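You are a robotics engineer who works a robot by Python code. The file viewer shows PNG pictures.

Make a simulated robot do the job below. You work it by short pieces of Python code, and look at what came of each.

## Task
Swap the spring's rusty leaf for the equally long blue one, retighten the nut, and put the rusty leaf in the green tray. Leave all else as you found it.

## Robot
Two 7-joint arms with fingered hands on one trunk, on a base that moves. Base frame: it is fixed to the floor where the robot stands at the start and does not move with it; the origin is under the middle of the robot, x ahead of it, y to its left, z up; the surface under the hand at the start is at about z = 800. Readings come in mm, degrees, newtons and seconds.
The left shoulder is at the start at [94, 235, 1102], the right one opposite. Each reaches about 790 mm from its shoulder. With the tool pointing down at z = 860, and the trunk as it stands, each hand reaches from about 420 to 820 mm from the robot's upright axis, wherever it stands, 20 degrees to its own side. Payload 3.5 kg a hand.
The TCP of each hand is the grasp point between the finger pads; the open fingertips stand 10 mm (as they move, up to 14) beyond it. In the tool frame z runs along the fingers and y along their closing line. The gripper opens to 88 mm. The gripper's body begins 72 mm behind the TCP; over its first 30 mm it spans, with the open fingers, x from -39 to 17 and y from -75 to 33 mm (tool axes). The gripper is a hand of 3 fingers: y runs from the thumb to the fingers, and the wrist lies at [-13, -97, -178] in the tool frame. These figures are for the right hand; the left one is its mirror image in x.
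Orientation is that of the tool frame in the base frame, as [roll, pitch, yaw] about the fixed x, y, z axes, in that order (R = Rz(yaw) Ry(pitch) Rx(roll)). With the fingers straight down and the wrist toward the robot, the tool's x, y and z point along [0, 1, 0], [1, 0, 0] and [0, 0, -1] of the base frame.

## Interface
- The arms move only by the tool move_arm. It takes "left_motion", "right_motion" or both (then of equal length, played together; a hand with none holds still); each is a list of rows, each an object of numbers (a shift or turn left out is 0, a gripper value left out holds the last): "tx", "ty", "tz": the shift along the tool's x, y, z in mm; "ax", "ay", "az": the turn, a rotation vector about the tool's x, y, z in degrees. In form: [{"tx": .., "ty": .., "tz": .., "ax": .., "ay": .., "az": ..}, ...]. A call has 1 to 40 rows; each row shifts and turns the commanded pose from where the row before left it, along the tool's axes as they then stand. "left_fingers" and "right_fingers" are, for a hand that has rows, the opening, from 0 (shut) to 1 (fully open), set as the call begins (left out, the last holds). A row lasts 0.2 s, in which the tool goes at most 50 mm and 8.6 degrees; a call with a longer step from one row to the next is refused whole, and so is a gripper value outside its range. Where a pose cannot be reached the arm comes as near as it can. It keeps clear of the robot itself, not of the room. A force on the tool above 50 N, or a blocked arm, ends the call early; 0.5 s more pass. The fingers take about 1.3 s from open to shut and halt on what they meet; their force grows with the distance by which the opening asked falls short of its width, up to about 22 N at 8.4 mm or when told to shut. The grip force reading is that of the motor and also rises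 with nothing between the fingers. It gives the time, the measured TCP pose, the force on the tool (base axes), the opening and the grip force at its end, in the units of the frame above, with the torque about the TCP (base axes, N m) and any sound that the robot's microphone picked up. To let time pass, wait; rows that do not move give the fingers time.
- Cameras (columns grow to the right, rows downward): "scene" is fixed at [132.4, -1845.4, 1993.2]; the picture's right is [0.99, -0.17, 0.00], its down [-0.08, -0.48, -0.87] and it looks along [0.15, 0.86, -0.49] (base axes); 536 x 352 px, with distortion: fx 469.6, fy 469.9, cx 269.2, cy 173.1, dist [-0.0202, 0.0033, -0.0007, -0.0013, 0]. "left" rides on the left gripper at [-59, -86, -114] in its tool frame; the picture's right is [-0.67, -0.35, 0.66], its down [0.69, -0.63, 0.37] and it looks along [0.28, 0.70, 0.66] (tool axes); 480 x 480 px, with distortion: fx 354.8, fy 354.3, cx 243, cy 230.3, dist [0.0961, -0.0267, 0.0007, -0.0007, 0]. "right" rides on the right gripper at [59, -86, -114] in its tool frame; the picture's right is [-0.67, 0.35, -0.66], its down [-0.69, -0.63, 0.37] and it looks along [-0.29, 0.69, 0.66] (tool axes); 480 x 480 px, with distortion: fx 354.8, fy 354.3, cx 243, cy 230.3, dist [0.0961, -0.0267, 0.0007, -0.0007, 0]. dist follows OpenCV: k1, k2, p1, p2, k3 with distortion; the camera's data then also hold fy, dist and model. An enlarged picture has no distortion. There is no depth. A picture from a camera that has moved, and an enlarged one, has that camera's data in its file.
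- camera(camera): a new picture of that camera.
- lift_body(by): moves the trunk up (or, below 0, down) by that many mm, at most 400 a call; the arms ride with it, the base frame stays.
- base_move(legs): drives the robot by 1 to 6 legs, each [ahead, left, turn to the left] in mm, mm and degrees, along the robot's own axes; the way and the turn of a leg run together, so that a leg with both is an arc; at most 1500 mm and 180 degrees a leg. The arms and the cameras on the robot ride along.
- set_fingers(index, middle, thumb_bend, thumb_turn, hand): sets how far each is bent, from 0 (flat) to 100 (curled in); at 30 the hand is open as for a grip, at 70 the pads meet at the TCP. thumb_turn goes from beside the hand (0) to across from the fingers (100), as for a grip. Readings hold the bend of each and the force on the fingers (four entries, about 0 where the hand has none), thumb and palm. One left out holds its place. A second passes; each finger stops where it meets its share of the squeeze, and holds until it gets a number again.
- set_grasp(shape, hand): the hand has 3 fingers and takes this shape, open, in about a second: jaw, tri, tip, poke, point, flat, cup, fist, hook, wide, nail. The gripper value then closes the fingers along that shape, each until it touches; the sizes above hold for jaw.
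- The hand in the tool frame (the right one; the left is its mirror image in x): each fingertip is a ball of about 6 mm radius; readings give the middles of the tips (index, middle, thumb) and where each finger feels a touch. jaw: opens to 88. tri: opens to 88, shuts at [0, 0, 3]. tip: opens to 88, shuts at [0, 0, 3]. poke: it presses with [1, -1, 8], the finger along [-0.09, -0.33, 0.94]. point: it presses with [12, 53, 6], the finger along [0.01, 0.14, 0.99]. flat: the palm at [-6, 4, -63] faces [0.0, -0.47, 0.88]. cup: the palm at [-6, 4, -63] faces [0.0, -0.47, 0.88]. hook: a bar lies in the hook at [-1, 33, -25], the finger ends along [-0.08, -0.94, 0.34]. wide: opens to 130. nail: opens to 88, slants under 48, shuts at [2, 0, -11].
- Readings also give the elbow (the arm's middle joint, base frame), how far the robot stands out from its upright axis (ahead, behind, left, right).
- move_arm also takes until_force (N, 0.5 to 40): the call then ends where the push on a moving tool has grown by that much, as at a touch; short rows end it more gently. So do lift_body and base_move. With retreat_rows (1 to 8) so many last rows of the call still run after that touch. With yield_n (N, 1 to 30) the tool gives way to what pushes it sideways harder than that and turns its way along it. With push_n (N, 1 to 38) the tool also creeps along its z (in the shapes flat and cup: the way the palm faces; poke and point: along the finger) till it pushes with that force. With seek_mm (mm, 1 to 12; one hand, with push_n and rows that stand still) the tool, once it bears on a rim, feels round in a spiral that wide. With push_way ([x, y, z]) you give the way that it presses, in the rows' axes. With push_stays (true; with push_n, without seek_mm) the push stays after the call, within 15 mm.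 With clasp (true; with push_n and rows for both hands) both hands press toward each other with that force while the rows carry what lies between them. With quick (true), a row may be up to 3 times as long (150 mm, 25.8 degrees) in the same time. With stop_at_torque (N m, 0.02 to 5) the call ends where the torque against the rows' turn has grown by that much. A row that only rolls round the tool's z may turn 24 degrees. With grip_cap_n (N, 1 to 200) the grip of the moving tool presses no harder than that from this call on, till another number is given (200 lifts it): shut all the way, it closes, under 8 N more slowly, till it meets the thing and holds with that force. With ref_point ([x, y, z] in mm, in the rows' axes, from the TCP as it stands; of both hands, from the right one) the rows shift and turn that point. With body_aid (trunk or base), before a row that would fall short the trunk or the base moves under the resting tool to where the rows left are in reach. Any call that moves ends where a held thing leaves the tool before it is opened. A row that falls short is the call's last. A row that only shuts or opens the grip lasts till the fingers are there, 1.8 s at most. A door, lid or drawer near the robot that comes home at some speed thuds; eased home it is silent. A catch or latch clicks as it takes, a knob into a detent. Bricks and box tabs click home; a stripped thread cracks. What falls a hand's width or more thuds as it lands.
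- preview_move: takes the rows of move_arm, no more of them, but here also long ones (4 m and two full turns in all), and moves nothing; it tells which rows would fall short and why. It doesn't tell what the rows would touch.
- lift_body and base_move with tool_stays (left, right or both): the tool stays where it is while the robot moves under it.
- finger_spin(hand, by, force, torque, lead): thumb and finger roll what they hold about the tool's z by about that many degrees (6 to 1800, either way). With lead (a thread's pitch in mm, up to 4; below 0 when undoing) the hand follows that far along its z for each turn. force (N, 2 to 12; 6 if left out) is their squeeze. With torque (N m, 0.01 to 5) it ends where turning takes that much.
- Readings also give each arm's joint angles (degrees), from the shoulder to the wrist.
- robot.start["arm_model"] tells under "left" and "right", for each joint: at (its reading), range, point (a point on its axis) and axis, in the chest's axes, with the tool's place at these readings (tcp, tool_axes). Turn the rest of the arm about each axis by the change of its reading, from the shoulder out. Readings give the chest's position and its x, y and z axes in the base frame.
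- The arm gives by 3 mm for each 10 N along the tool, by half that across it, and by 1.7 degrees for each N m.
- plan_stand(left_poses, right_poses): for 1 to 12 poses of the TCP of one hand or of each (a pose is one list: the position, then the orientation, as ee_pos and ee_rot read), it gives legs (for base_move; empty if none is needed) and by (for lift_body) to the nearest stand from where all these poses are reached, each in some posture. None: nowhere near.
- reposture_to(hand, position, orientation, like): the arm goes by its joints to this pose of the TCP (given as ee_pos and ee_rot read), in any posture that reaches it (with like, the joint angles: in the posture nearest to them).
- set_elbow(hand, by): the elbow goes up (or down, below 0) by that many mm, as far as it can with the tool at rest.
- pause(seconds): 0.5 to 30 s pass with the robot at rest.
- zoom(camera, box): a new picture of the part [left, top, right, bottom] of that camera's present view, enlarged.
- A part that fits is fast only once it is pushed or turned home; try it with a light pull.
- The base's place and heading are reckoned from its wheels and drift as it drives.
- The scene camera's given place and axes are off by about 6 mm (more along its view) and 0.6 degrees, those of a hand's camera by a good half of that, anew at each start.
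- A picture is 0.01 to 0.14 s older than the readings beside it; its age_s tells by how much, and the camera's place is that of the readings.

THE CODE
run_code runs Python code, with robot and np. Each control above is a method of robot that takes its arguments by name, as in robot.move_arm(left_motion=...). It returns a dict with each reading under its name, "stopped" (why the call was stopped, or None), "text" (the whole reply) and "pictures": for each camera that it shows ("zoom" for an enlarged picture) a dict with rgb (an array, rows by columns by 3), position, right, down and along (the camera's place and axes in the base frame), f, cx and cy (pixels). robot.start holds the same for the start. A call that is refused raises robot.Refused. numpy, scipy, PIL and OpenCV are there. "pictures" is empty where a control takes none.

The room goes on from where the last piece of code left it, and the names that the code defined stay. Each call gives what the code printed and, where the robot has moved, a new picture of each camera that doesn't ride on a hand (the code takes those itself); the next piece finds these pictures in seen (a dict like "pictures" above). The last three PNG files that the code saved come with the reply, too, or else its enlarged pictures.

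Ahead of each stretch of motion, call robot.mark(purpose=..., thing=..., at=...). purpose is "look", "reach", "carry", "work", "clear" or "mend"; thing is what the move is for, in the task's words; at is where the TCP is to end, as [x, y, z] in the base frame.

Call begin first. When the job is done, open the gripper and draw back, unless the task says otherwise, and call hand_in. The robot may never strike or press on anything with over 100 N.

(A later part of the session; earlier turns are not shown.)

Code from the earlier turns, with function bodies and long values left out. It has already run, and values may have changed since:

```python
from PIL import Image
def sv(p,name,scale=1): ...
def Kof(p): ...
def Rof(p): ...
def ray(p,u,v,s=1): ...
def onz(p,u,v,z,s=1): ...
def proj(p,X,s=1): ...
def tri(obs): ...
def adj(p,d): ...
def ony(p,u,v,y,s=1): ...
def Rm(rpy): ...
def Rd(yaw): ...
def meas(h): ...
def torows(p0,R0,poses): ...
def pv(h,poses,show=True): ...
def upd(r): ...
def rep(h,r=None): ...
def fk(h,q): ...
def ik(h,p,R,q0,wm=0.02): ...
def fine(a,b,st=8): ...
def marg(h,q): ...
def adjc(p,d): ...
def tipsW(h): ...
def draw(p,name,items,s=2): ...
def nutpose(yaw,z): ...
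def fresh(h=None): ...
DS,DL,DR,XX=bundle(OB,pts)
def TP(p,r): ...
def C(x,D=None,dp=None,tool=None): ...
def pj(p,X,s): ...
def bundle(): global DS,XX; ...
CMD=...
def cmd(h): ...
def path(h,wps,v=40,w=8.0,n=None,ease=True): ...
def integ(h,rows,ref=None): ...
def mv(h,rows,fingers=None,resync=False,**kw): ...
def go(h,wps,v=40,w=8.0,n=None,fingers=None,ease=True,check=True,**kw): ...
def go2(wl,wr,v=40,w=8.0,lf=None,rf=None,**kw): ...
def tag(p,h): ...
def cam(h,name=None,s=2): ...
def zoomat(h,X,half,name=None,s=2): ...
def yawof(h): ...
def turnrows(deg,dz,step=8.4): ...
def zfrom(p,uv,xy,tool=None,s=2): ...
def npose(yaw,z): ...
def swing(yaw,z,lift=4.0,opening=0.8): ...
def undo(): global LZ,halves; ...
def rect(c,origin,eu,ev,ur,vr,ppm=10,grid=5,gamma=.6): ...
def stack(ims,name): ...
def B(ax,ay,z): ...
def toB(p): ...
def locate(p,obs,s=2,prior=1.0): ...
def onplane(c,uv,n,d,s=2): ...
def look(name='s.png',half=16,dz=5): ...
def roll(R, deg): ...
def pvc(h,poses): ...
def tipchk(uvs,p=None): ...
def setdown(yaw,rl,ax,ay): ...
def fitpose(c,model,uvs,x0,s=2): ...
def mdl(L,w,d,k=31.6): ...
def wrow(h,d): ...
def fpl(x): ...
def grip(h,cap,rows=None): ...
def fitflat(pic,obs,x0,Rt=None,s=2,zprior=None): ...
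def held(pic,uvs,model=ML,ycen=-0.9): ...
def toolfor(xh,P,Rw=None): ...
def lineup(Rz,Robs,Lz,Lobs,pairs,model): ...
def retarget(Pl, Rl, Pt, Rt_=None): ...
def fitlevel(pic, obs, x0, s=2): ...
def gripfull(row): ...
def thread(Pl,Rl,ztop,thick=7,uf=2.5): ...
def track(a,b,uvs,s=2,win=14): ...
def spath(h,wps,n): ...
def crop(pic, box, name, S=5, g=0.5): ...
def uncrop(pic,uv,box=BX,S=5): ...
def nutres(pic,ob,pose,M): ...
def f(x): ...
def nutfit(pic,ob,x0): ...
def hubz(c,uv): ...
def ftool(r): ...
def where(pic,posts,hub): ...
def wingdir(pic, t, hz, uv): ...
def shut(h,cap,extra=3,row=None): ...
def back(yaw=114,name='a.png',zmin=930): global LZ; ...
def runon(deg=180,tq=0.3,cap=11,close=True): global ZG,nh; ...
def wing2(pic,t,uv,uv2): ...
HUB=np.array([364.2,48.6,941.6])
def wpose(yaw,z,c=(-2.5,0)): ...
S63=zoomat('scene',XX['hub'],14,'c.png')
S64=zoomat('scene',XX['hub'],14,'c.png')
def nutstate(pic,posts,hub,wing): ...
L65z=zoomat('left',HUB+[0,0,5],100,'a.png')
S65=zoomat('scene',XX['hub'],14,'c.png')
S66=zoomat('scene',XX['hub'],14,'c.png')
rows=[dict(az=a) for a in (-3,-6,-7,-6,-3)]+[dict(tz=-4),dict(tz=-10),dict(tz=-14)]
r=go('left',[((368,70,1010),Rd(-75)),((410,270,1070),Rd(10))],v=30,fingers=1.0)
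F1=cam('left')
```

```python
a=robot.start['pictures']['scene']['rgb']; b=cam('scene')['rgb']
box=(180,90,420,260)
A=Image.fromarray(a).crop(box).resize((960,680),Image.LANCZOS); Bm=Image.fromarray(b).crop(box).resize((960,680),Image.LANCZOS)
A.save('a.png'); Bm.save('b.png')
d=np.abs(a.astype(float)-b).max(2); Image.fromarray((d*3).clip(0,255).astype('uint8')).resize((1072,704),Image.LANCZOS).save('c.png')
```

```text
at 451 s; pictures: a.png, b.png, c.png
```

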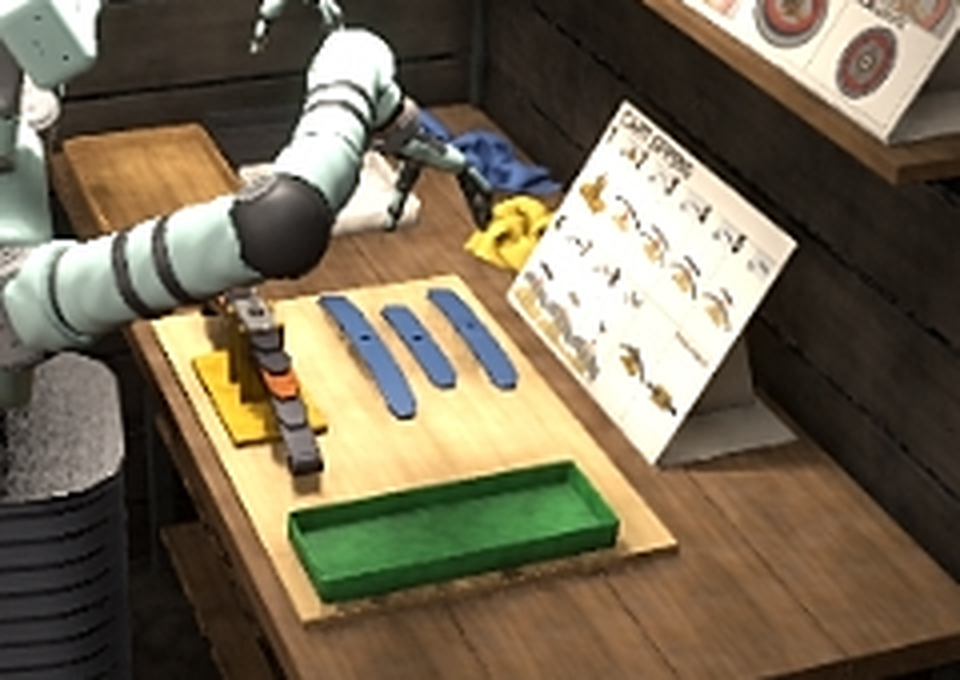

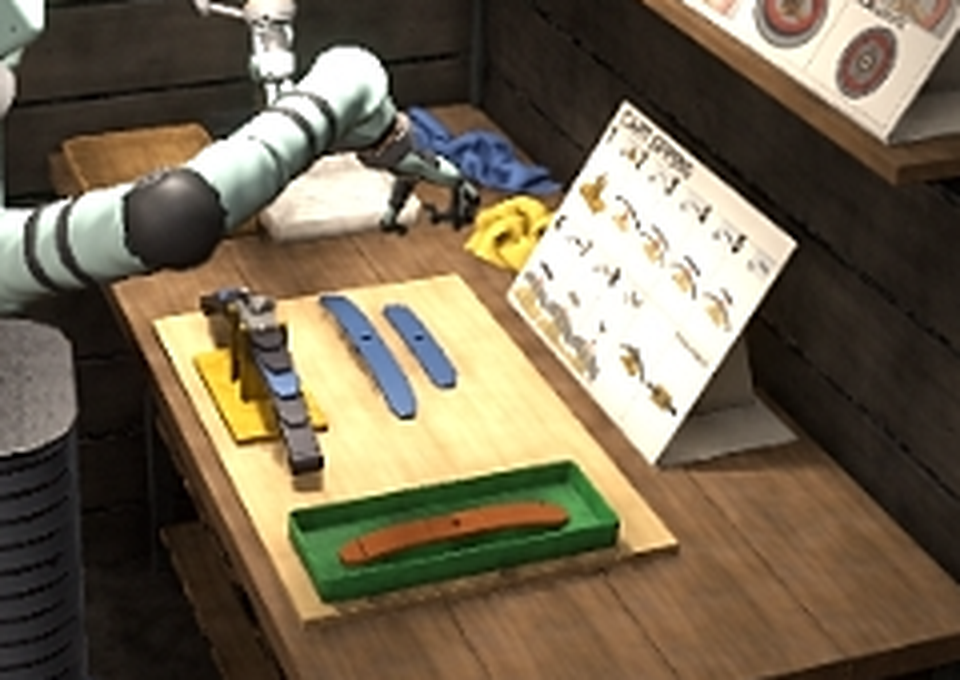

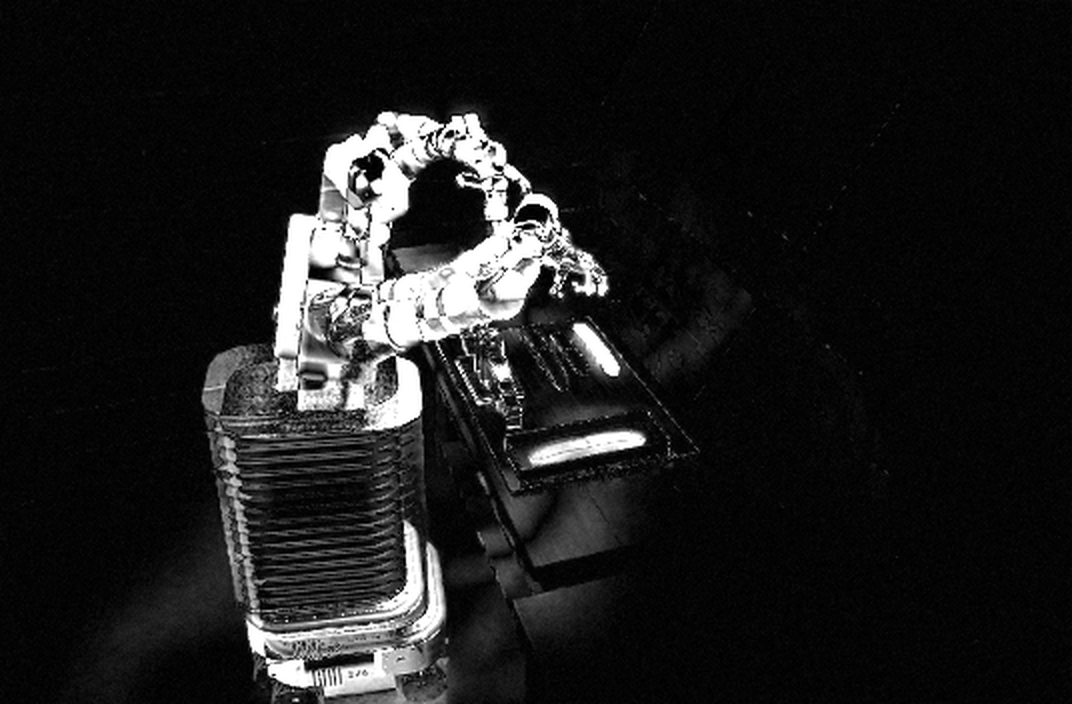

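Request:
hand_in()

```text
Handed in.
```

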